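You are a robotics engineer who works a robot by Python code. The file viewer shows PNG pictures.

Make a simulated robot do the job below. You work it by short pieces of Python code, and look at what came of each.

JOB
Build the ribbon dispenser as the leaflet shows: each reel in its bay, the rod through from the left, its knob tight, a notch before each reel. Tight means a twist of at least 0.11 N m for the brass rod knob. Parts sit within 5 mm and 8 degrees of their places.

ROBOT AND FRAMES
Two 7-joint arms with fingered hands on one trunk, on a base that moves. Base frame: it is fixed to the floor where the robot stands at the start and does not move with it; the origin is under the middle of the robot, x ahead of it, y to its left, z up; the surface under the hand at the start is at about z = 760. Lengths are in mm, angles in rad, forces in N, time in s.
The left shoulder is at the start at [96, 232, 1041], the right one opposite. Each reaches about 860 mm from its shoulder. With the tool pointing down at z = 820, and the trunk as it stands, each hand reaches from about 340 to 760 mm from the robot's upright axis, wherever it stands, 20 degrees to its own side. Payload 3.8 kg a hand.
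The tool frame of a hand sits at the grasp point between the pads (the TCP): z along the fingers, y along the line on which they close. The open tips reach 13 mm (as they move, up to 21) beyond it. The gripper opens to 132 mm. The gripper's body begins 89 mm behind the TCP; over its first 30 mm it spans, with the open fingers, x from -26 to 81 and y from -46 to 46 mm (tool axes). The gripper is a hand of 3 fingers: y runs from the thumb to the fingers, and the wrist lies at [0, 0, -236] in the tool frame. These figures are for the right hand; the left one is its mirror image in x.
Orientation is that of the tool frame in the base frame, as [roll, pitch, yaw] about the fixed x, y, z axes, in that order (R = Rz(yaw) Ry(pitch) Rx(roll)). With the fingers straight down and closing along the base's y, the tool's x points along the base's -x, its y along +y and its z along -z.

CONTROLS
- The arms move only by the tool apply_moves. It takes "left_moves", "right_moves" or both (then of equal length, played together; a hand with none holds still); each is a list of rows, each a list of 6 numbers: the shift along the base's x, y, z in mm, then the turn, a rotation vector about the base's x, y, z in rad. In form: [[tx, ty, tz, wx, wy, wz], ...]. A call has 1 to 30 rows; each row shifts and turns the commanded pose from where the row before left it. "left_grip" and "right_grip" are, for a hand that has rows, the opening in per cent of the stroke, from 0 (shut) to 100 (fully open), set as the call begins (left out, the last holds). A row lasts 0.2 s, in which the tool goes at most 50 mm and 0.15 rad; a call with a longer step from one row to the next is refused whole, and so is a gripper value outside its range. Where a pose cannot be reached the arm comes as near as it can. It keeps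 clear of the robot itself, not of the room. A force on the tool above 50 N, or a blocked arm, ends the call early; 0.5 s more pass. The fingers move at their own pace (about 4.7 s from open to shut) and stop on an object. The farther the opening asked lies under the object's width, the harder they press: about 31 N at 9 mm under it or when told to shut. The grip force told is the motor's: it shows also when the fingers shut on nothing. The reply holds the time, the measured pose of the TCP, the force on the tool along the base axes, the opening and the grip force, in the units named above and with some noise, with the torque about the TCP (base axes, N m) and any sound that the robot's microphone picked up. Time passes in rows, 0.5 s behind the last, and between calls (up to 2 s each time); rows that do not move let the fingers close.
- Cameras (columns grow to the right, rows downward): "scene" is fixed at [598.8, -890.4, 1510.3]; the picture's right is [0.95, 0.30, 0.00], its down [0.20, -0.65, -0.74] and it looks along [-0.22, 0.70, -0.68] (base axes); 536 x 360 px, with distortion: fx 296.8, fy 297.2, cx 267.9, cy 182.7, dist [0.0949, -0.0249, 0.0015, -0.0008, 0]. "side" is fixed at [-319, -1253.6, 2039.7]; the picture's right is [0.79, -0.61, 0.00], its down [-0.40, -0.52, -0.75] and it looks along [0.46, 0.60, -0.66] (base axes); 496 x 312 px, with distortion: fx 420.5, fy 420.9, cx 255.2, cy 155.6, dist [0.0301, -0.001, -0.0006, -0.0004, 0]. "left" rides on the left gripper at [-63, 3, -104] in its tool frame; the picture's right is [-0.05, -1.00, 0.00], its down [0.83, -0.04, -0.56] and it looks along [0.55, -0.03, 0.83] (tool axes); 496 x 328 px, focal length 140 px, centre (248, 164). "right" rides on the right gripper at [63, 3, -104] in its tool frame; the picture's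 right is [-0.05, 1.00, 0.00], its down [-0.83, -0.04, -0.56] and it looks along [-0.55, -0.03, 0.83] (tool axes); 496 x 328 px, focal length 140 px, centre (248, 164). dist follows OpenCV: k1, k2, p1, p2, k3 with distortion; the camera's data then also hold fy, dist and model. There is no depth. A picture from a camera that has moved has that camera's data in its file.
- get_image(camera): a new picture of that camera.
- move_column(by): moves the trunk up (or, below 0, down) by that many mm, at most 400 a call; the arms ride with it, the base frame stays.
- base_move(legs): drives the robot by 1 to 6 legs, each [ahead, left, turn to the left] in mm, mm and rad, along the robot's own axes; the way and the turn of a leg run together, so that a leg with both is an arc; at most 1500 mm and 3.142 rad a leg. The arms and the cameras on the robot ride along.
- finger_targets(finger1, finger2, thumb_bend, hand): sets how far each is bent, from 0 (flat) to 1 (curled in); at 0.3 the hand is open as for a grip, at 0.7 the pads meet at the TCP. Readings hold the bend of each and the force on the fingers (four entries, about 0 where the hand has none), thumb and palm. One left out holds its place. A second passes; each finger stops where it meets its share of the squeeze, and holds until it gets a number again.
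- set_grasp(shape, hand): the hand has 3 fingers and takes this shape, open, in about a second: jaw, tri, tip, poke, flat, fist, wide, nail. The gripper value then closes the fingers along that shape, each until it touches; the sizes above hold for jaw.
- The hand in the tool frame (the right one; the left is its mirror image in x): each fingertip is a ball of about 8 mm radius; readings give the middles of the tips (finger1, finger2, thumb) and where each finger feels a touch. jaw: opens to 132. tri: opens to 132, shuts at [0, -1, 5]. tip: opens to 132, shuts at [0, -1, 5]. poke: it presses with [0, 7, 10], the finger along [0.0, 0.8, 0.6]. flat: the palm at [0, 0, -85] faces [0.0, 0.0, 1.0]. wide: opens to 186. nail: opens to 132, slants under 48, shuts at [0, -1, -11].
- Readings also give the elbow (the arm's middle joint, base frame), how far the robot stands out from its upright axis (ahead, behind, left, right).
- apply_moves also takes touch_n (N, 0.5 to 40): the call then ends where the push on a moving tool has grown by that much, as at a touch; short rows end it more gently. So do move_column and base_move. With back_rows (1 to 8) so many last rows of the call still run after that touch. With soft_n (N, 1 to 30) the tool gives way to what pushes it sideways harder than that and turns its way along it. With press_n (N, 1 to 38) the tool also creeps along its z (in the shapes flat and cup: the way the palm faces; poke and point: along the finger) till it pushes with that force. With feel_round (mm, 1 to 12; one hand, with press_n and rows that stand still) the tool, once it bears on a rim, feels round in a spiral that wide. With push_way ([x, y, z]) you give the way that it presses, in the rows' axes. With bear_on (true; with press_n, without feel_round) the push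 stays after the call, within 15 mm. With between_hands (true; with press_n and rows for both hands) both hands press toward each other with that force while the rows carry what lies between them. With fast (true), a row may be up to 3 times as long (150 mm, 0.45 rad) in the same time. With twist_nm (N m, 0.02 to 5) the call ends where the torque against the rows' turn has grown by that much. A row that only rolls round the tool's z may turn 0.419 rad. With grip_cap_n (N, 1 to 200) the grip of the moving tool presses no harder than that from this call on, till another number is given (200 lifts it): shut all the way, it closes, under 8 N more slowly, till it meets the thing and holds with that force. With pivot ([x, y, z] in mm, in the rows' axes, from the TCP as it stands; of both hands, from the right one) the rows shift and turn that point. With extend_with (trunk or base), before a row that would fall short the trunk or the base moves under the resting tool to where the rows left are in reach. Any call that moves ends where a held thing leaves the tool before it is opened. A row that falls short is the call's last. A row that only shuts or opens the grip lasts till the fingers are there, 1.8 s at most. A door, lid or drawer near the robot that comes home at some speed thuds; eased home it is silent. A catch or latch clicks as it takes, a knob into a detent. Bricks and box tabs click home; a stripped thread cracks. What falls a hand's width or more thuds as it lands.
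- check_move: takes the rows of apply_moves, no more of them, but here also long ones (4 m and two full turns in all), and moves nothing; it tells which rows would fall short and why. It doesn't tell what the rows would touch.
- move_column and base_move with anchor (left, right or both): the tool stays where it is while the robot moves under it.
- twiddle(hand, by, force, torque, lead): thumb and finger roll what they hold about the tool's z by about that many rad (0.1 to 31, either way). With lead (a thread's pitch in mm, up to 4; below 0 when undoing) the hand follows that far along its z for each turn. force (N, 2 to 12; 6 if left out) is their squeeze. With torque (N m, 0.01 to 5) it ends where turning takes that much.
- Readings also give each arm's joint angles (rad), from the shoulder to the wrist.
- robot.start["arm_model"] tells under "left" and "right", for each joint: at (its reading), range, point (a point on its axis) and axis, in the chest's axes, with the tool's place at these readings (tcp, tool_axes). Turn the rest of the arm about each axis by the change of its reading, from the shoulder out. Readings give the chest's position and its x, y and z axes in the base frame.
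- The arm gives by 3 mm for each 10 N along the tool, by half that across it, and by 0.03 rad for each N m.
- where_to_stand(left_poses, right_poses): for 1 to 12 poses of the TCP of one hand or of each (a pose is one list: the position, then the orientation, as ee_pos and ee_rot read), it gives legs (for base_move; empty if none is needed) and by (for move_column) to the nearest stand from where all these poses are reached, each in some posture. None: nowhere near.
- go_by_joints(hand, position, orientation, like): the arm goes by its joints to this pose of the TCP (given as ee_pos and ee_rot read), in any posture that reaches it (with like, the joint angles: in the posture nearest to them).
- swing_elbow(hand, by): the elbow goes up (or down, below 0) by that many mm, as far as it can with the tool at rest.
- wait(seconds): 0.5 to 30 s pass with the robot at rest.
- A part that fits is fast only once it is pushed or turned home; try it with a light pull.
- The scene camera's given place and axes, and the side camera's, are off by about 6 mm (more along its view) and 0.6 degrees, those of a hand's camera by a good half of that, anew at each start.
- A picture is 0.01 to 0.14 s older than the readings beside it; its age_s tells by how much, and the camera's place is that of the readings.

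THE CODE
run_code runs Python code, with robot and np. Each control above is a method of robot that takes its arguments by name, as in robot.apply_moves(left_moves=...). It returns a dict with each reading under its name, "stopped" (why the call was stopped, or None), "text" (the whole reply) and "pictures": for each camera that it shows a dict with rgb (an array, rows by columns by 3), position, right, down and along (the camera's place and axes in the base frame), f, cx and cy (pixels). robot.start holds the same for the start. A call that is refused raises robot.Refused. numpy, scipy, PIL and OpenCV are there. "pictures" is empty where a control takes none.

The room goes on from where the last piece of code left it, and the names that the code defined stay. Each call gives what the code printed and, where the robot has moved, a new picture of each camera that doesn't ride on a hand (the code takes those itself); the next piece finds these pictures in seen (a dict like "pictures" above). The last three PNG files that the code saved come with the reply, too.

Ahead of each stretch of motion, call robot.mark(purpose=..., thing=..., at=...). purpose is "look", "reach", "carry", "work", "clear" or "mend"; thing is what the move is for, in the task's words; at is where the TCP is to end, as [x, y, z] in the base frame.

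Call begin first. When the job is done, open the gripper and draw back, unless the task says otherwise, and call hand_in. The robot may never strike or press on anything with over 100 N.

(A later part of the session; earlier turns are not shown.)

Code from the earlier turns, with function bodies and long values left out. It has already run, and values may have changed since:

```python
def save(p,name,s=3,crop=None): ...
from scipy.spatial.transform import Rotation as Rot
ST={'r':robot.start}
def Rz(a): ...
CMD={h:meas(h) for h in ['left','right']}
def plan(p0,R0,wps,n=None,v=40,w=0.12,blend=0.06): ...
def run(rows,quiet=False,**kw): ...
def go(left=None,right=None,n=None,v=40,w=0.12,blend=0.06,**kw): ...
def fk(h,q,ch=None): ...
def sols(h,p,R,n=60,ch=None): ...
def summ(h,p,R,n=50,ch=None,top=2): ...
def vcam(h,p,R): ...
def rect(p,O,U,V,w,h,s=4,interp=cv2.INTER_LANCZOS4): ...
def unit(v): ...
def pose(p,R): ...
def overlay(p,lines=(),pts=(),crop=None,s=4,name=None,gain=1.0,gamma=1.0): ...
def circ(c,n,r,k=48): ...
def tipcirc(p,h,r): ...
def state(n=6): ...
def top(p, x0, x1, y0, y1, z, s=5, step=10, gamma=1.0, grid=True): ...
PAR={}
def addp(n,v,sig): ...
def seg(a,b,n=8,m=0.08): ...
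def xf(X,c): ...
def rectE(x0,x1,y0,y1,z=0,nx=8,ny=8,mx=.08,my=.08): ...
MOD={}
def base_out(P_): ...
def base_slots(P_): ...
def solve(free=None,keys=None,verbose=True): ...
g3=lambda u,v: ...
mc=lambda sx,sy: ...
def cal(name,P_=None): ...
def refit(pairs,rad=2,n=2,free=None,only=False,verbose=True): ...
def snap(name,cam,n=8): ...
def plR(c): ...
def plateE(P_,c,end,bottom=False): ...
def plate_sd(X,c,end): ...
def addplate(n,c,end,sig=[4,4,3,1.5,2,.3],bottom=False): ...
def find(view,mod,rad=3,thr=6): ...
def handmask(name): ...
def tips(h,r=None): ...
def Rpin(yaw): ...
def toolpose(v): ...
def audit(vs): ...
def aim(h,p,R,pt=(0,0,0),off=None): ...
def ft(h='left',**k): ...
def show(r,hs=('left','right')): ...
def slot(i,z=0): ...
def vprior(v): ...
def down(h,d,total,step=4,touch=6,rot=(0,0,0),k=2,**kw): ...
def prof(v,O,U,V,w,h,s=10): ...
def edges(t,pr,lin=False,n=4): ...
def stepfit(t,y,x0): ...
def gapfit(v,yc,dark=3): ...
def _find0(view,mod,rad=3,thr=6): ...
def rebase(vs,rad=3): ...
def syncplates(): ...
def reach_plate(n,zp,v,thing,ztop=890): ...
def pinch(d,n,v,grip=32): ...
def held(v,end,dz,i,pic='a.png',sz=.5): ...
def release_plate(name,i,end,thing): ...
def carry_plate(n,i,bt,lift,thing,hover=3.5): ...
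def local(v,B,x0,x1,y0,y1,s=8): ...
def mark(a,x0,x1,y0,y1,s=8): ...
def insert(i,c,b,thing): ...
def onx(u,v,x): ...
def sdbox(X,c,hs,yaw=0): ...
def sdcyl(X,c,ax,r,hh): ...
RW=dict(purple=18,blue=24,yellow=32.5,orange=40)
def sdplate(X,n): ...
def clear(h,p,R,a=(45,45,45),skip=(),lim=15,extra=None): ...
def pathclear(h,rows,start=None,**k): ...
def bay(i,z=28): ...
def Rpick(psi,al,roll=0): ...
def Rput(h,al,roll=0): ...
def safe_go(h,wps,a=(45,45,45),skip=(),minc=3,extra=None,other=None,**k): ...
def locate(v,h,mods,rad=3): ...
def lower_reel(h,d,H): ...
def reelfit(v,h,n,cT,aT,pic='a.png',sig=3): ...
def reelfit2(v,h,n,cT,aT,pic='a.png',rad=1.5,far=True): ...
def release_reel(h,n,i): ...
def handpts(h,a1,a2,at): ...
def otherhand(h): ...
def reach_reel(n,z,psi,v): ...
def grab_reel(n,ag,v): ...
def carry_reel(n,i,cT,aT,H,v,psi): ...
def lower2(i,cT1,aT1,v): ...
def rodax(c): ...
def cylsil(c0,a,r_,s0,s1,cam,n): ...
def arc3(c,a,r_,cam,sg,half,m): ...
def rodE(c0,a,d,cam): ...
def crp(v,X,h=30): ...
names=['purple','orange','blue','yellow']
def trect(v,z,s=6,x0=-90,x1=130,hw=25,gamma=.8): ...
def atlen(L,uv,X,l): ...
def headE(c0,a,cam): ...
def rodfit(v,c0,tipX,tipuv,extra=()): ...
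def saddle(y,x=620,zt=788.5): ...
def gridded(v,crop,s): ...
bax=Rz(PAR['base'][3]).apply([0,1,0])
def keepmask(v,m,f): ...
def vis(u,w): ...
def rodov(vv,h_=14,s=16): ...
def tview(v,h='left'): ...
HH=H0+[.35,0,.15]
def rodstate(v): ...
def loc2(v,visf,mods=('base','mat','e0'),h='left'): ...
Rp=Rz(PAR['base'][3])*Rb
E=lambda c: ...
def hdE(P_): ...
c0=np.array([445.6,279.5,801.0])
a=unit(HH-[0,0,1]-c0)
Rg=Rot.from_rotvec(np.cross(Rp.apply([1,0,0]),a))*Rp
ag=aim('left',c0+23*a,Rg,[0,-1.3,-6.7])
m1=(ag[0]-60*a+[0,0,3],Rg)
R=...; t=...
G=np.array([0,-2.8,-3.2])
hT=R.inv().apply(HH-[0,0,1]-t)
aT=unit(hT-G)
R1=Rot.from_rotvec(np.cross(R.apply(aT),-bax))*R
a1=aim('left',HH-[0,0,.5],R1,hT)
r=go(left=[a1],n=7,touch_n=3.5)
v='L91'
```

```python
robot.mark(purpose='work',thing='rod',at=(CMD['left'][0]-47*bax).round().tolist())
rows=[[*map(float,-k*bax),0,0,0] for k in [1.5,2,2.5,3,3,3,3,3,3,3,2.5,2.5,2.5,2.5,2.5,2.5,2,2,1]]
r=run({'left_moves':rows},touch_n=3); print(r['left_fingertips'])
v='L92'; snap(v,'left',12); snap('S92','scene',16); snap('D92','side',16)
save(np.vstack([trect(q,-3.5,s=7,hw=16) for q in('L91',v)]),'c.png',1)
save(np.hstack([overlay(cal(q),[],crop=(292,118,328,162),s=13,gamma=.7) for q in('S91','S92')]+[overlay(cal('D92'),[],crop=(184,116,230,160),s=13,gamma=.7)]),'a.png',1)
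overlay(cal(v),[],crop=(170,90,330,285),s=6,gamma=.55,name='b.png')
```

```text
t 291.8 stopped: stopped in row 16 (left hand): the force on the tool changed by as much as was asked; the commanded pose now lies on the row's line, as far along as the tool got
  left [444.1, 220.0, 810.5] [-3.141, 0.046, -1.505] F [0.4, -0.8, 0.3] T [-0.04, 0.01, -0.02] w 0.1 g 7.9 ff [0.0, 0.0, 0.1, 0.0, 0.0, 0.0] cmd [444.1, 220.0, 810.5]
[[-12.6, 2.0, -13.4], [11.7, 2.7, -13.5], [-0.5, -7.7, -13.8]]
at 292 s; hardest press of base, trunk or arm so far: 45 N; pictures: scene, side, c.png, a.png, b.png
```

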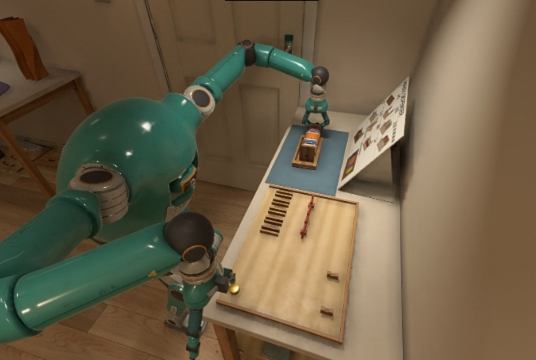

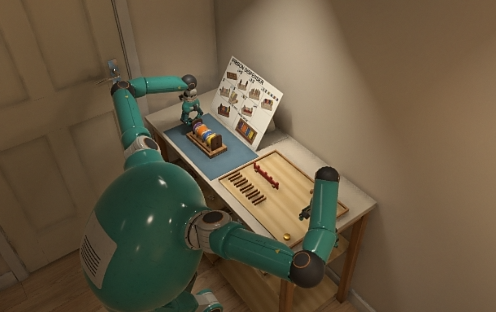

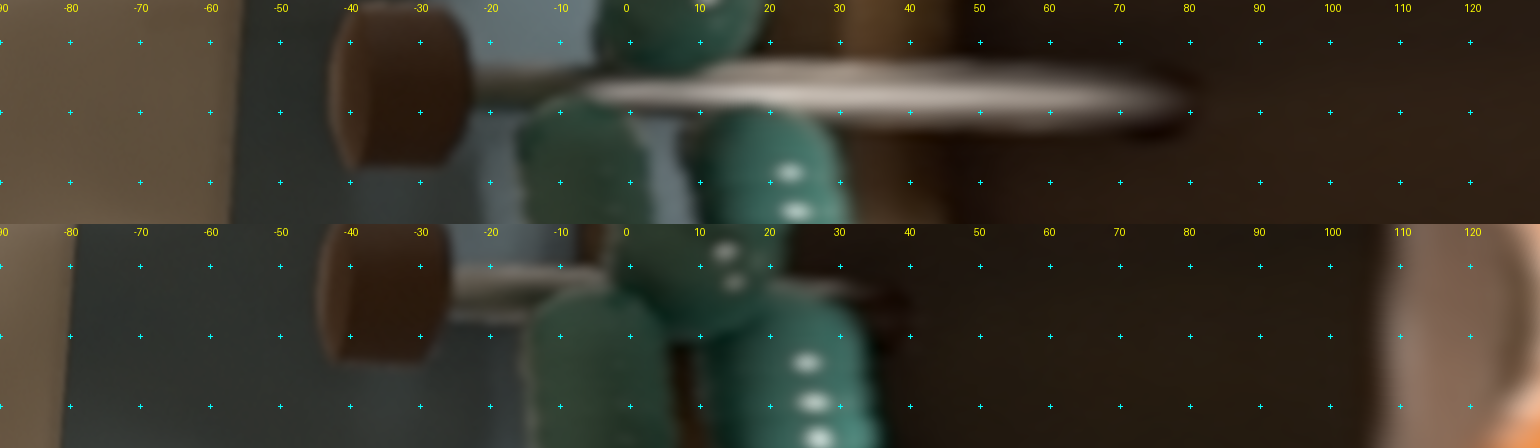

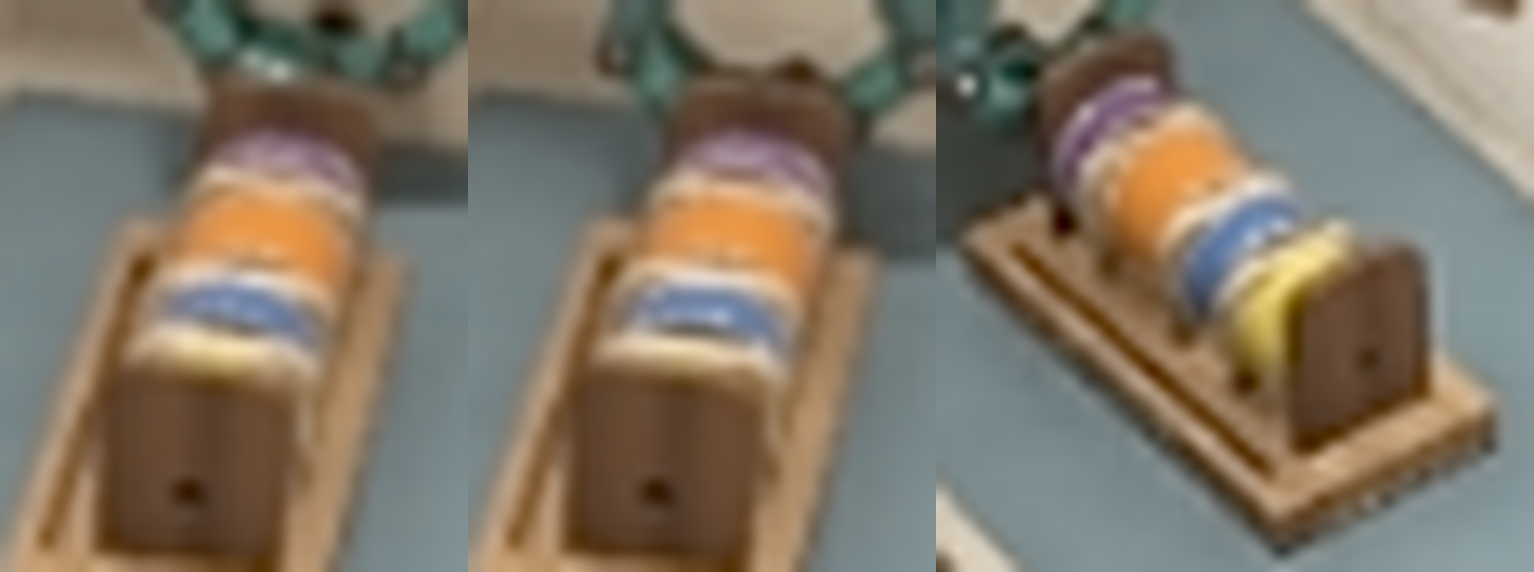

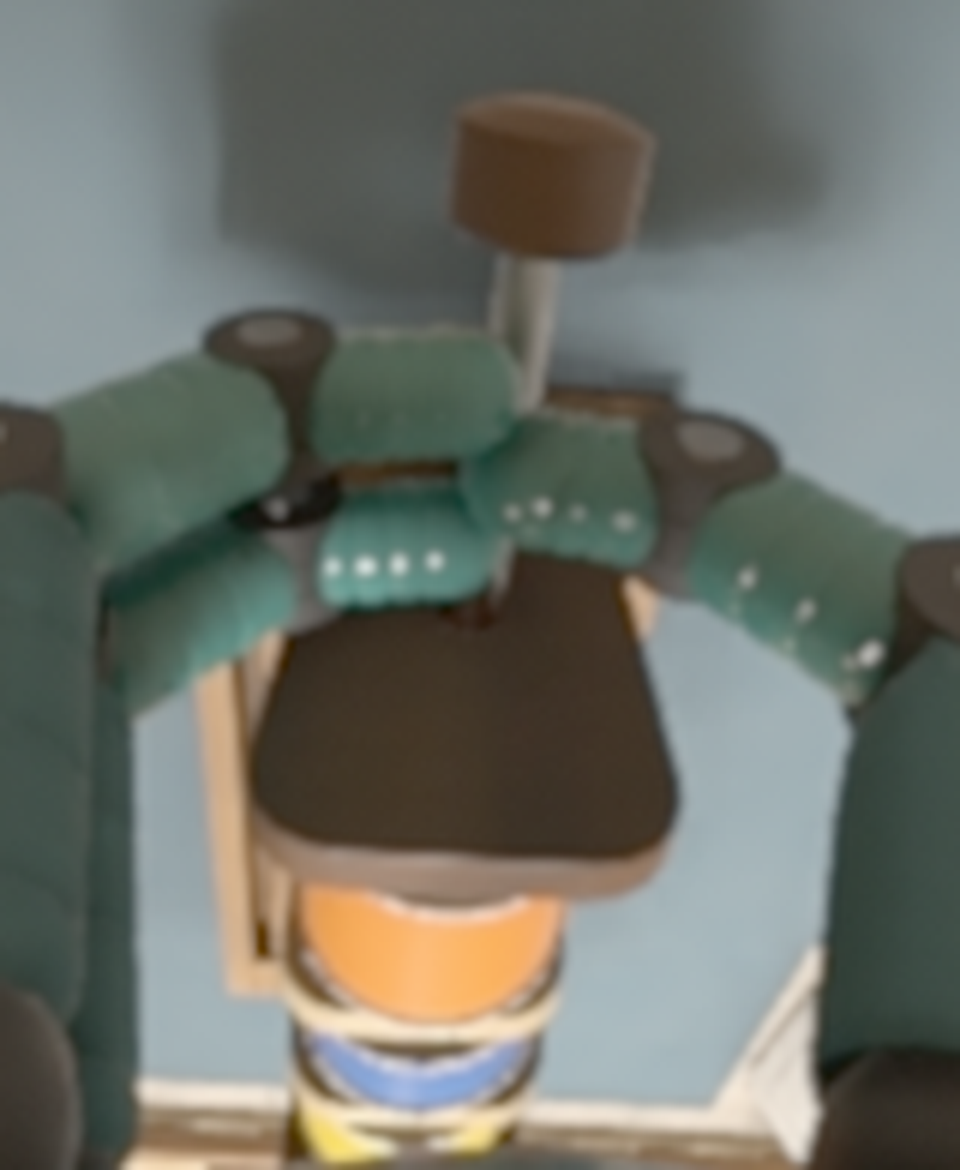

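```python
r=robot.wait(seconds=0.5); ST['r']=r; show(r,['left'])
v='L93'; snap(v,'left',16); snap('S93','scene',24); snap('D93','side',24)
t,R=loc2(v,lambda u,w:((w<120)&(abs(u-260)>22))|((w>196)&(w<272)&(u>198)&(u<300)),mods=('base','mat'))
c=cal(v); addp('hd',t+R.apply([-27,-6,-1]),[3,3,6])
def hdE(P_):
    c0=P_['hd']; a=unit(HH-[0,0,1]-c0); return cylsil(c0,a,12,-13,-3,c['position'],8)+[arc3(c0-2*a,a,12,c['position'],1,75,16),arc3(c0-14*a,a,12,c['position'],1,75,16),arc3(c0-14*a,a,12,c['position'],-1,85,16)]
MOD['hd']=hdE
for it in range(4):
    find(v,'hd',2,3); solve(free=['hd'],keys=[(v,'hd')],verbose=it==3)
Rbase=Rz(PAR['base'][3]); print('head face rel hole',Rbase.inv().apply(PAR['hd']-HH))
RE=lambda c:[arc3(bay(i)+sg*bax*RW[n]/2,bax,28,c['position'],1,80,20) for i,n in enumerate(names) for sg in(1,-1)]
save(np.vstack([np.hstack([overlay(cal(q),E_,crop=(200,215,290,290),s=8,gamma=.65) for E_ in ([],RE(cal(q))[2:]+MOD['base'](PAR)[:8])]) for q in('L87',v)]),'b.png',1)
save(np.hstack([overlay(cal(q),[],crop=(288,118,328,172),s=18,gamma=.7) for q in('S91','S93')]),'a.png',1)
save(np.hstack([overlay(cal(q),[],crop=(184,114,230,160),s=15,gamma=.7) for q in('D91','D93')]),'c.png',1)
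```

```text
t 292.3 stopped: None
  left [443.9, 220.0, 810.8] [-3.141, 0.046, -1.505] F [-0.9, 0.0, 2.5] T [-0.03, 0.0, 0.0] w 0.1 g 3.1 ff [0.0, 2.1, 0.0, 0.0, 0.0, 0.0] cmd [444.1, 220.0, 810.5]
  > left_mean force: [-0.1, 0.21, 1.02]
  > left_touch: [-, [13.4, -3.3, -8.0], -]
  > right_mean force: [0.09, 0.11, -0.18]
L93/base:13:0.10 L93/mat:30:0.07
[444.548 220.541 809.027] -read [ 0.648  0.541 -1.773] -cmd [ 0.448  0.541 -1.473] [-0.041  0.    -0.045]
L93/hd:59:0.21
hd [449.56, 247.67, 808.6] +- [0.09, 0.11, 0.33]
head face rel hole [ 2.951 61.96  -3.239]
at 292 s; hardest press of base, trunk or arm so far: 45 N; pictures: scene, side, b.png, a.png, c.png
```

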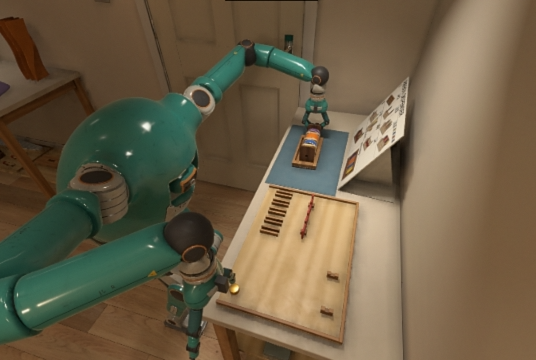

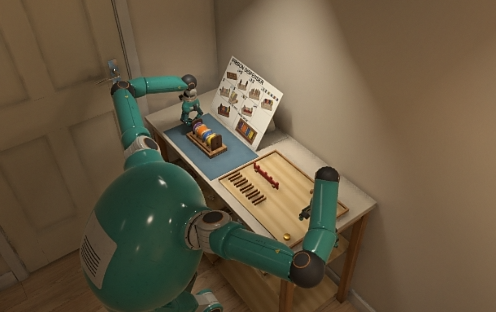

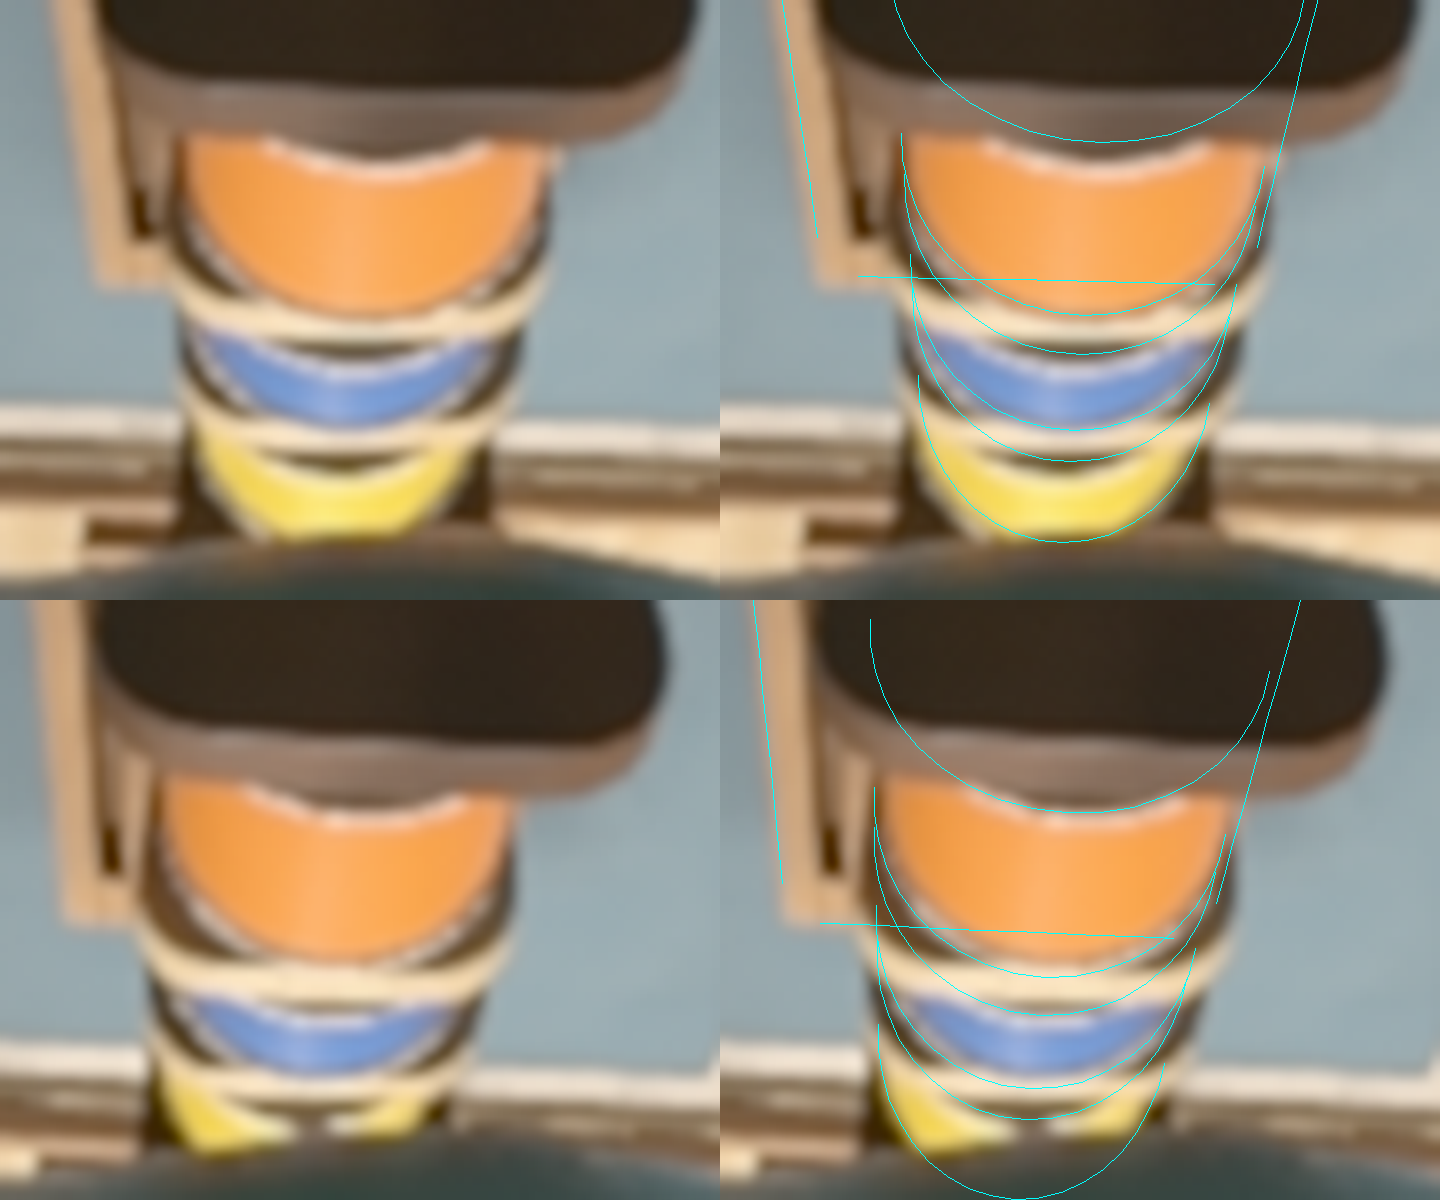

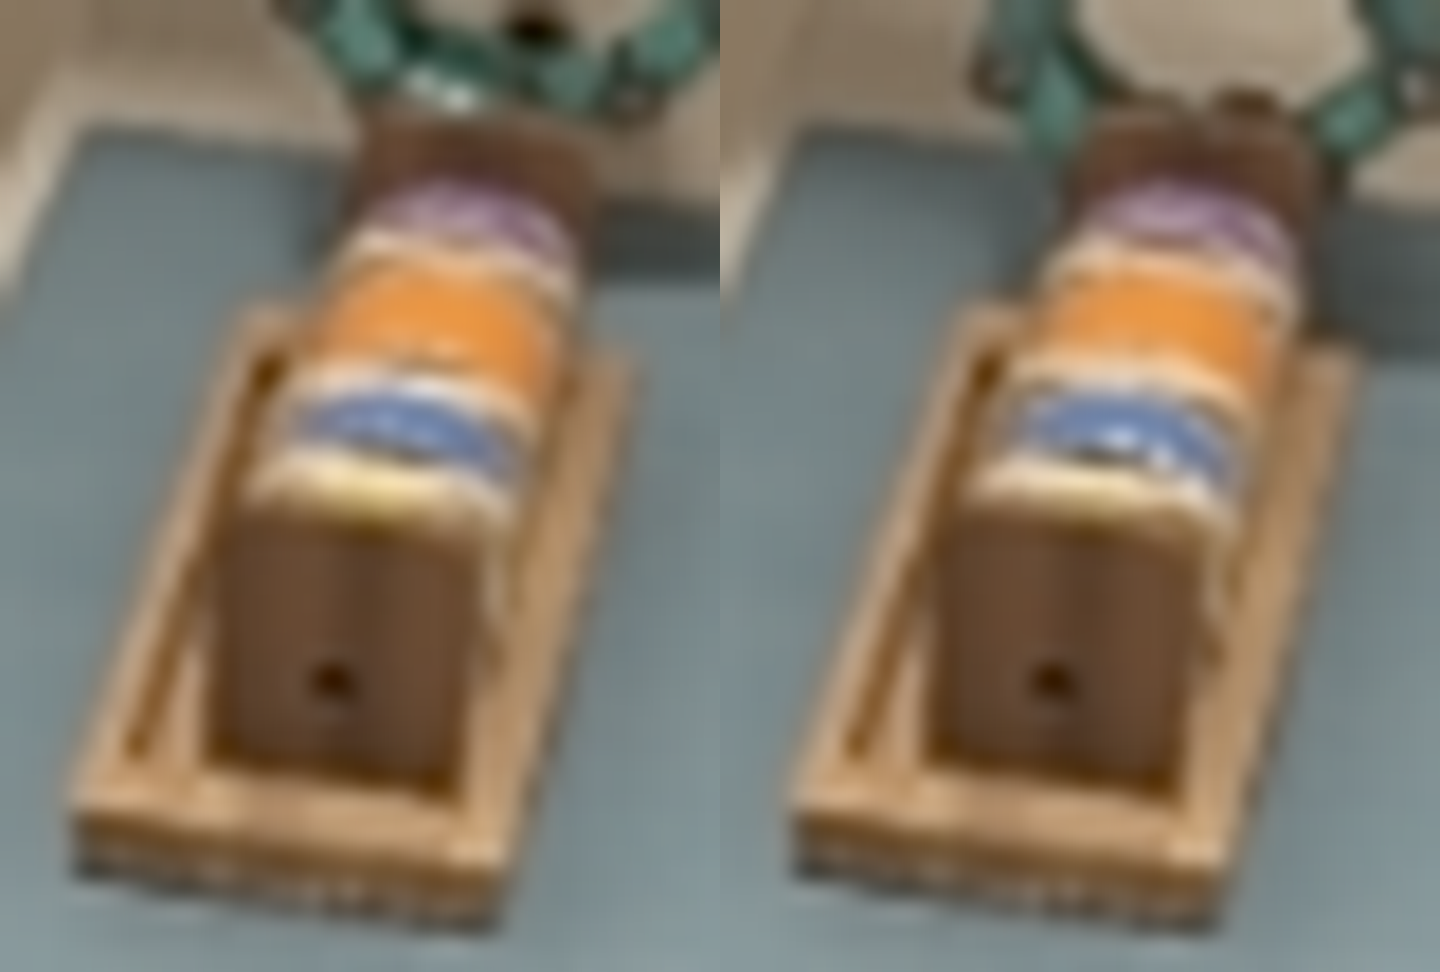

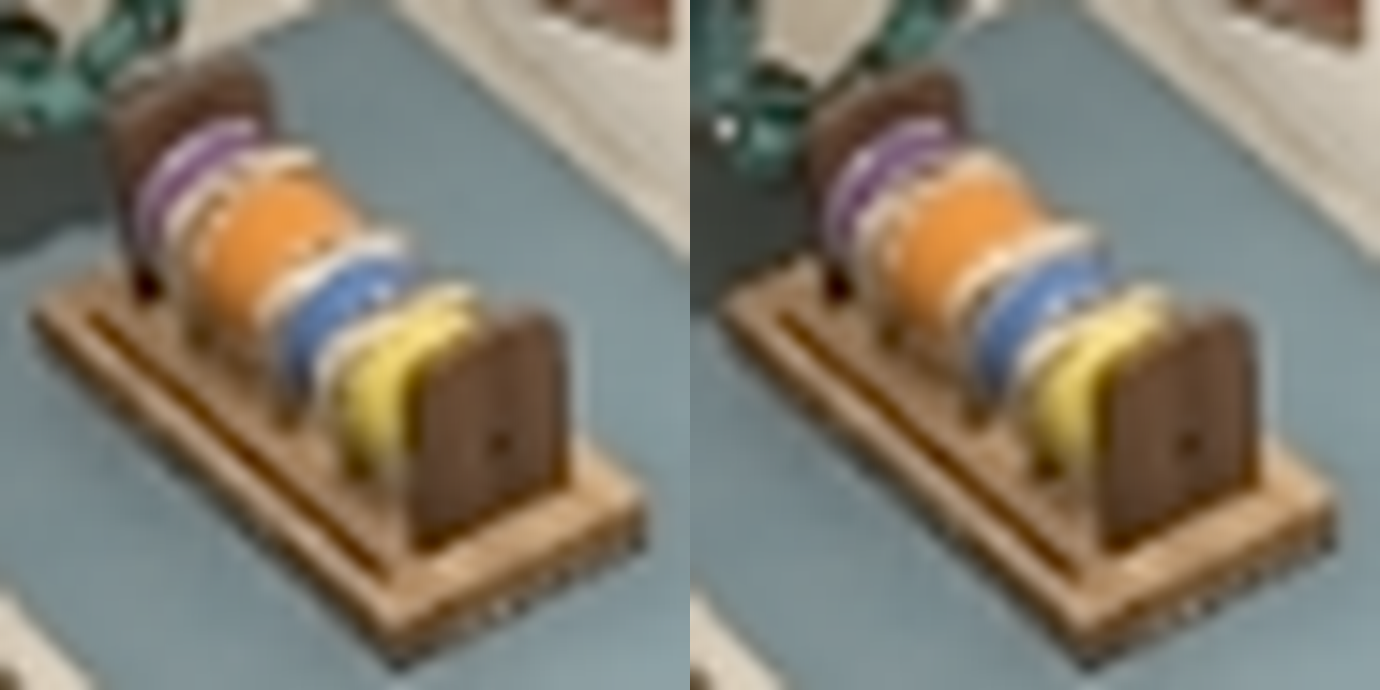

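```python
CMD['left']=(t,R)
PH=np.array([6,.8,-8.]); Rh=Rp*Rz(18.4); hc=HH+Rbase.apply([2,62+7.5,-1.5]); ah=aim('left',hc,Rh,PH)
robot.mark(purpose='mend',thing='rod',at=ah[0].round().tolist())
rows=[[0,0,1,0,0,0],[1,0,0,0,0,0],[1,0,0,0,0,0],[1,0,0,0,0,0],[1,0,0,0,0,0],[1,0,0,0,0,0]]+plan(t+[5,0,1],R,[ah],n=8)
r=run({'left_moves':rows},left_grip=36); print(r['left_fingertips'])
def headfit(v,guess,mask=None):
    c=cal(v); addp('hd',guess,[3,3,6])
    def hdE(P_):
        c0=P_['hd']; a=unit(HH-40*bax-c0); return cylsil(c0,a,12,-13,-3,c['position'],8)+[arc3(c0-2*a,a,12,c['position'],1,75,16),arc3(c0-14*a,a,12,c['position'],1,75,16),arc3(c0-14*a,a,12,c['position'],-1,85,16)]
    MOD['hd']=hdE
    for it in range(4):
        find(v,'hd',2,3)
        if mask: keepmask(v,'hd',mask)
        solve(free=['hd'],keys=[(v,'hd')],verbose=it==3)
    print('head face rel hole',Rbase.inv().apply(PAR['hd']-HH)); return PAR['hd'].copy()
v='L94'; snap(v,'left',16); overlay(cal(v),sum([MOD[m](PAR) for m in ['base','e0','mat']],[]),crop=(130,60,370,290),s=5,gamma=.6,name='c.png')
```

```text
t 295.6 stopped: None
  left [451.0, 259.9, 802.1] [-3.139, 0.004, -1.867] F [0.9, 0.8, 0.3] T [-0.02, 0.02, -0.01] w 48.6 g 0.0 ff [0.0, 0.0, 0.1, 0.0, 0.1, 0.0] cmd [450.9, 260.7, 802.3]
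[[-12.3, 31.3, -11.9], [12.0, 32.4, -9.6], [-0.6, -33.2, -12.2]]
at 296 s; hardest press of base, trunk or arm so far: 45 N; pictures: scene, side, c.png
```

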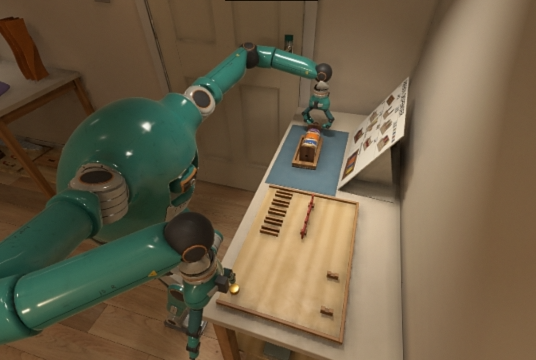

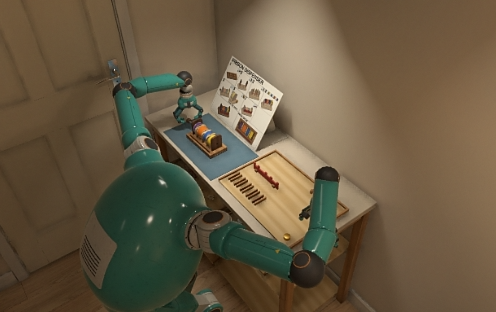

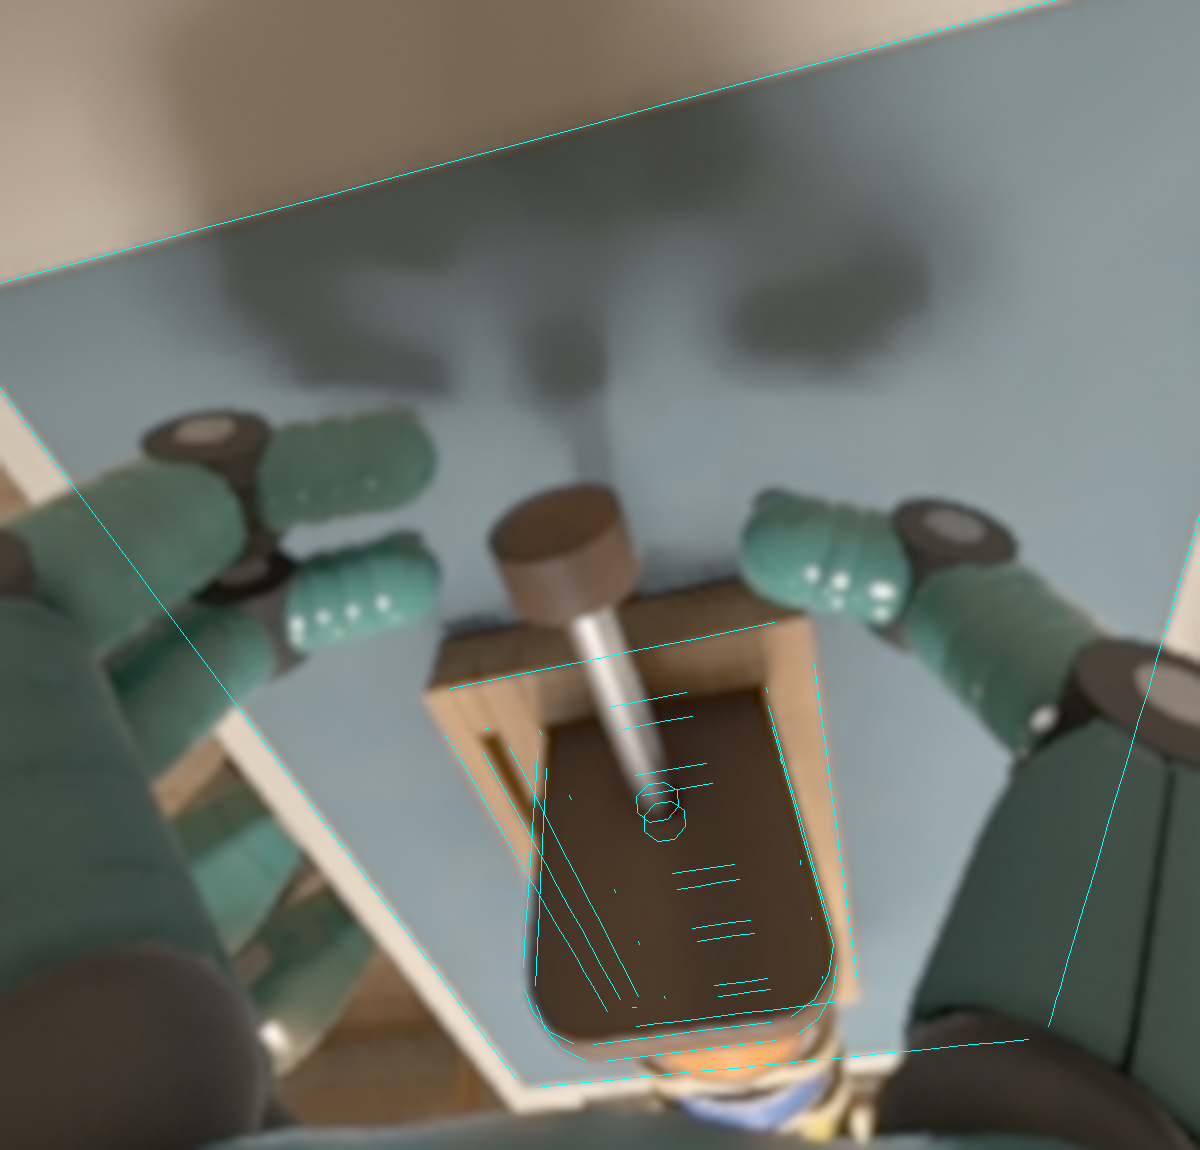

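```python
t,R=loc2(v,lambda u,w:(w<125)|((w>182)&(w<280)&(u>178)&(u<305)&((abs(u-251)>8)|(w>225))),mods=('base','mat'))
hf=headfit(v,HH+62*bax); print('head mid in tool',R.inv().apply(hf+7.5*bax-t))
overlay(cal(v),MOD['hd'](PAR)+[circ(HH,bax,5)],crop=(215,145,285,235),s=10,gamma=.55,name='c.png')
```

```text
L94/base:35:0.10 L94/mat:42:0.05
[450.774 259.805 801.464] -read [-0.226 -0.095 -0.636] -cmd [-0.117 -0.891 -0.873] [ 0.128 -0.167 -0.221]
L94/hd:64:0.10
hd [445.32, 247.05, 809.29] +- [0.1, 0.3, 0.35]
head face rel hole [-1.312 61.461 -2.549]
head mid in tool [ 6.661  3.874 -7.852]
at 296 s; hardest press of base, trunk or arm so far: 45 N; pictures: c.png
```

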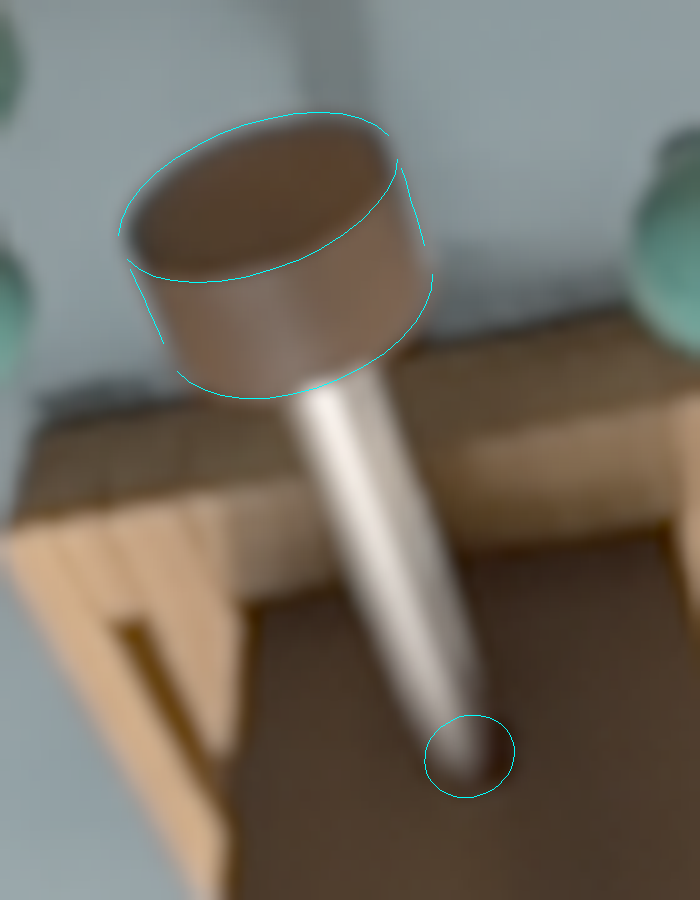

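```python
CMD['left']=(t,R); ah=aim('left',hf+7.5*bax+[.8,0,0],Rh,[6,.8,-8.3])
r=run({'left_moves':plan(t,R,[ah],n=2)+[[0]*6]*8},left_grip=10,grip_cap_n=8); print(r['left_fingertips'])
v='L95'; snap(v,'left',16)
t,R=loc2(v,lambda u,w:(w<125)|((w>190)&(w<280)&(u>188)&(u<300)&((abs(u-253)>8)|(w>225))),mods=('base','mat'))
hf=headfit(v,hf,lambda u,w:(u>238)&(u<257)); print('head mid in tool',R.inv().apply(hf+7.5*bax-t))
overlay(cal(v),MOD['hd'](PAR)+[circ(HH,bax,5)],crop=(205,135,295,235),s=9,gamma=.55,name='c.png')
```

```text
t 298.0 stopped: None
  left [447.7, 261.2, 802.1] [-3.139, 0.004, -1.865] F [0.2, -0.3, 0.8] T [-0.02, 0.03, 0.01] w 13.7 g 4.2 ff [0.0, 5.1, 0.0, 0.0, 5.1, 0.1] cmd [448.4, 260.1, 801.0]
  > left_mean force: [0.34, 0.14, 0.36]
  > left_touch: [-, [7.6, 11.1, -5.8], [4.0, -11.5, -5.3]]
  > right_mean force: [-0.01, 0.34, -0.07]
[[-11.6, 10.3, -11.8], [12.1, 16.5, -10.1], [-0.6, -18.2, -12.1]]
L95/base:24:0.09 L95/mat:39:0.10
[448.551 260.944 801.518] -read [ 0.851 -0.256 -0.582] -cmd [0.154 0.882 0.53 ] [ 0.149 -0.211 -0.145]
L95/hd:20:0.10
hd [447.6, 247.79, 808.24] +- [0.27, 0.63, 0.71]
head face rel hole [ 0.987 62.134 -3.599]
head mid in tool [ 5.73  -0.543 -6.739]
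at 298 s; hardest press of base, trunk or arm so far: 45 N; pictures: scene, side, c.png
```

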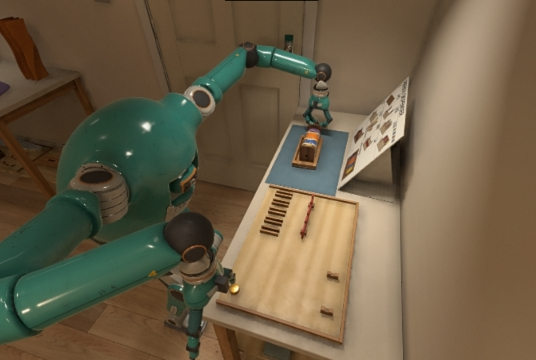

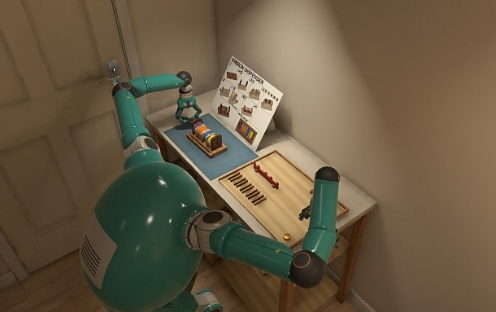

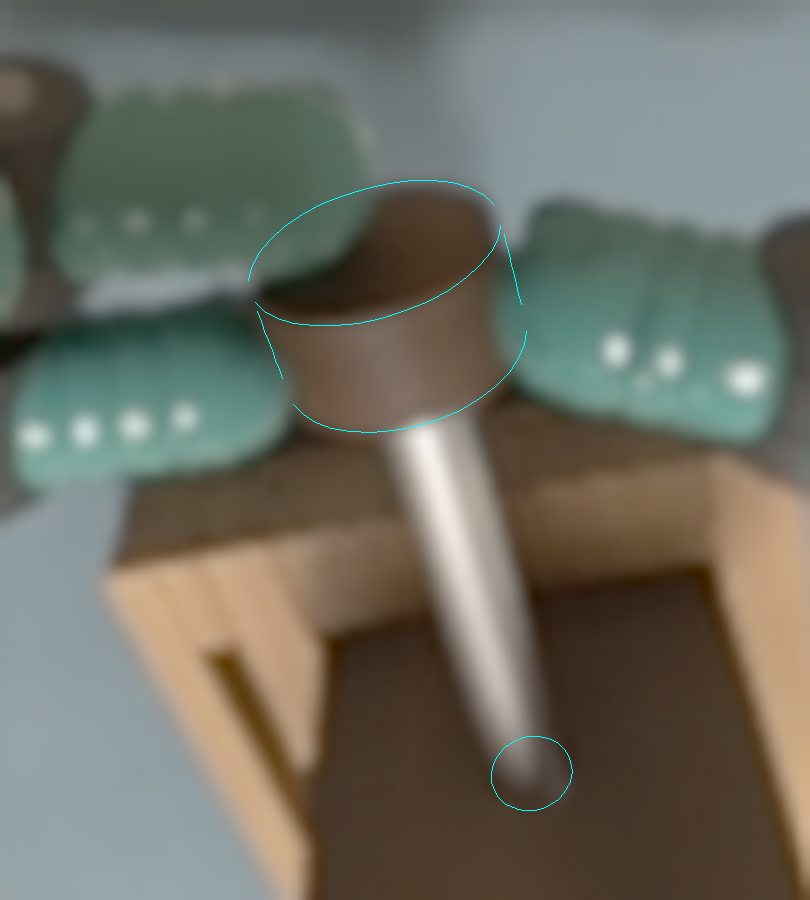

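```python
CMD['left']=(t,R); robot.mark(purpose='work',thing='rod',at=(t-56*bax).round().tolist())
rows=[[-.4,.2,1.0,0,0,0],[-.6,.2,1.6,0,0,0]]+[[*map(float,-k*bax),0,0,0] for k in [1,1.5,1.5,2,2,2,2,2,2,2,2,2,2,2]]
r=run({'left_moves':rows},touch_n=3); print(r['left_fingertips'])
v='L96'; snap(v,'left',16); hT=R.inv().apply(hf-t)
t,R=loc2(v,lambda u,w:(w<125)|((w>190)&(w<280)&(u>188)&(u<300)&((abs(u-253)>8)|(w>225))),mods=('base','mat'))
hf=headfit(v,t+R.apply(hT),lambda u,w:(u>238)&(u<257)); print('head mid in tool',R.inv().apply(hf+7.5*bax-t))
save(np.hstack([overlay(cal(q),[],crop=(195,135,305,285),s=6,gamma=.55) for q in('L95',v)]),'c.png',1)
```

```text
t 301.7 stopped: None
  left [449.1, 234.6, 805.7] [-3.141, 0.004, -1.865] F [-0.1, 0.6, 0.9] T [0.02, 0.0, -0.04] w 13.6 g 1.4 ff [0.0, 2.9, 0.0, 0.1, 2.9, 0.0] cmd [448.3, 235.4, 804.1]
  > left_touch: [-, [9.7, 9.9, -7.0], [4.1, -11.3, -6.3]]
[[-11.9, 11.9, -11.2], [12.1, 16.5, -10.1], [0.3, -19.2, -12.1]]
L96/base:18:0.10 L96/mat:46:0.02
[448.859 234.902 803.601] -read [-0.241  0.302 -2.099] -cmd [ 0.558 -0.453 -0.517] [ 0.034  0.088 -0.023]
L96/hd:20:0.09
hd [448.22, 221.94, 809.89] +- [0.28, 0.56, 0.6]
head face rel hole [ 0.861 36.282 -1.95 ]
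head mid in tool [ 5.452 -0.774 -6.306]
at 302 s; hardest press of base, trunk or arm so far: 45 N; pictures: scene, side, c.png
```

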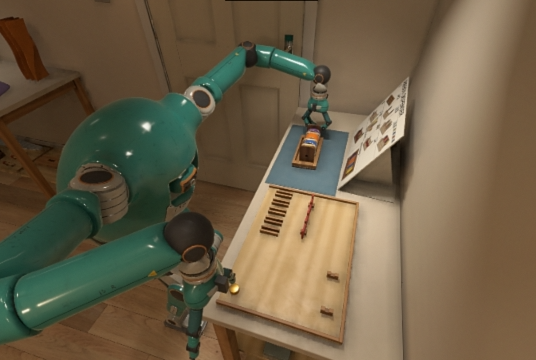

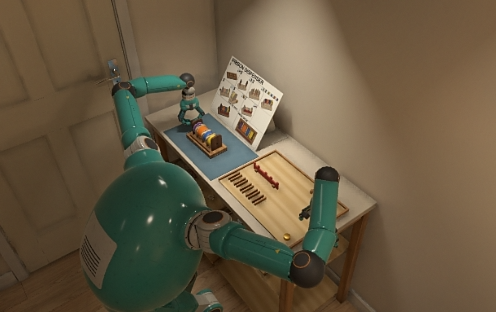

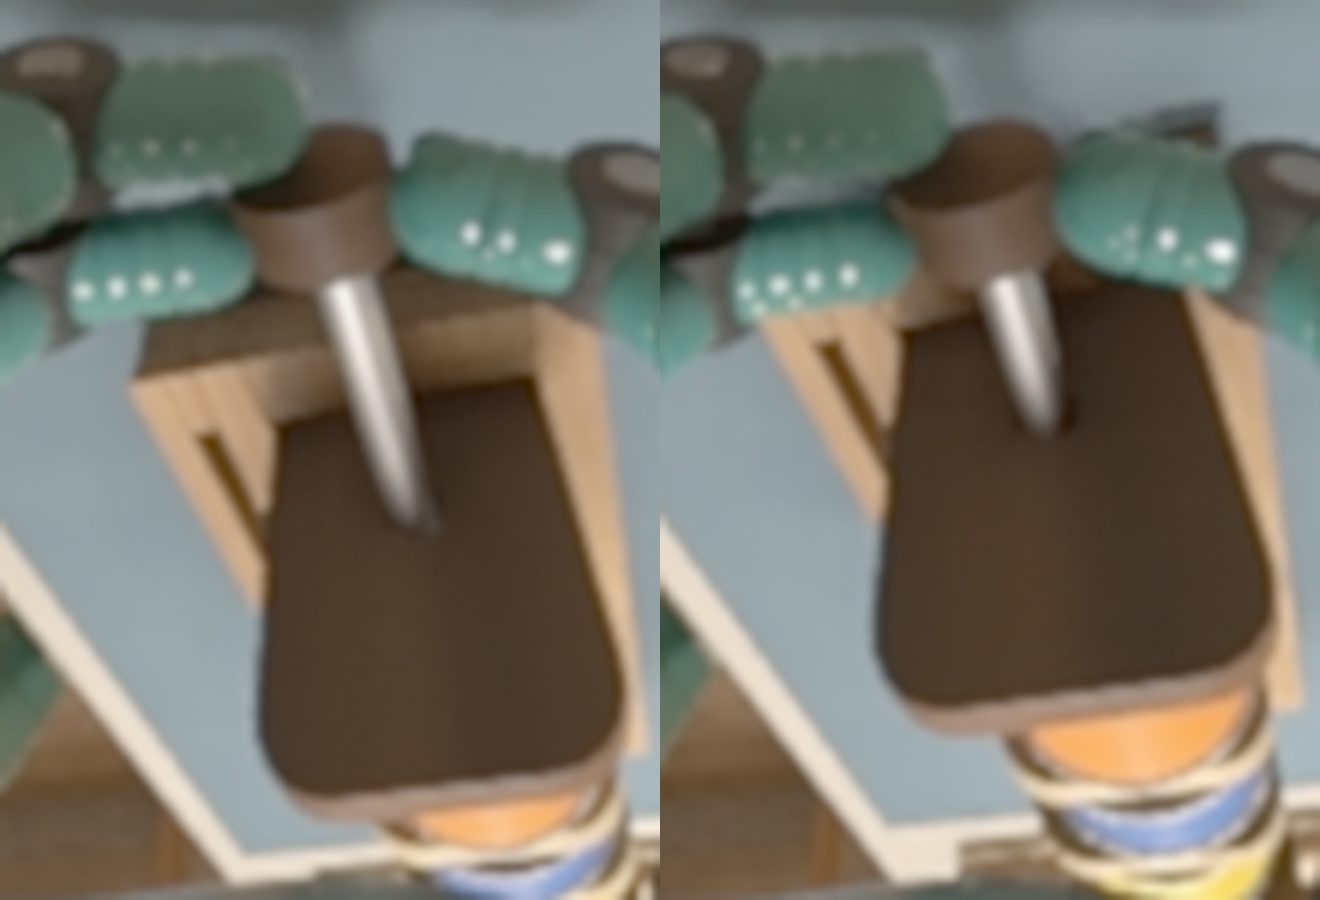

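```python
CMD['left']=(t,R)
rows=[[*map(float,-k*bax+[-.35,0,.45]),0,0,0] for k in [1.5,2.5]]+[[*map(float,-k*bax),0,0,0] for k in [3,3,3,2,2,2,2,2,2,1.5,1.5,1.5,1]]
r=run({'left_moves':rows},touch_n=3); print(r['left_fingertips'])
v='L97'; snap(v,'left',16); hT=R.inv().apply(hf-t); snap('S97','scene',16); snap('D97','side',16)
t,R=loc2(v,lambda u,w:(w<125)|((w>190)&(w<280)&(u>188)&(u<300)&((abs(u-253)>8)|(w>225))),mods=('base','mat'))
hf=headfit(v,t+R.apply(hT),lambda u,w:(u>238)&(u<257)); print('head mid in tool',R.inv().apply(hf+7.5*bax-t))
save(np.hstack([overlay(cal(q),[],crop=(195,135,305,285),s=6,gamma=.55) for q in('L96',v)]),'c.png',1)
save(np.hstack([overlay(cal(q),[],crop=(290,122,328,170),s=12,gamma=.7) for q in('S87','S97')]+[overlay(cal('D97'),[],crop=(184,112,232,160),s=12,gamma=.7)]),'a.png',1)
```

```text
t 305.0 stopped: None
  left [448.1, 203.6, 805.4] [-3.139, 0.004, -1.865] F [-0.6, 0.5, 0.3] T [-0.02, -0.01, 0.06] w 13.6 g 1.1 ff [0.0, 2.9, 0.0, 0.0, 3.5, 0.0] cmd [449.0, 204.4, 804.5]
  > left_touch: [-, [9.1, 10.5, -6.9], [4.1, -12.3, -5.2]]
[[-11.9, 11.9, -11.2], [12.1, 16.5, -10.1], [0.3, -19.2, -12.1]]
L97/base:9:0.24 L97/mat:37:0.09
[449.055 204.143 804.618] -read [ 0.955  0.543 -0.782] -cmd [ 0.018 -0.272  0.118] [-0.021 -0.091 -0.017]
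L97/hd:17:0.10
hd [448.91, 192.05, 811.7] +- [0.33, 0.49, 0.46]
head face rel hole [ 0.691  6.376 -0.132]
head mid in tool [ 4.48  -1.011 -7.1  ]
at 305 s; hardest press of base, trunk or arm so far: 45 N; pictures: scene, side, c.png, a.png
```

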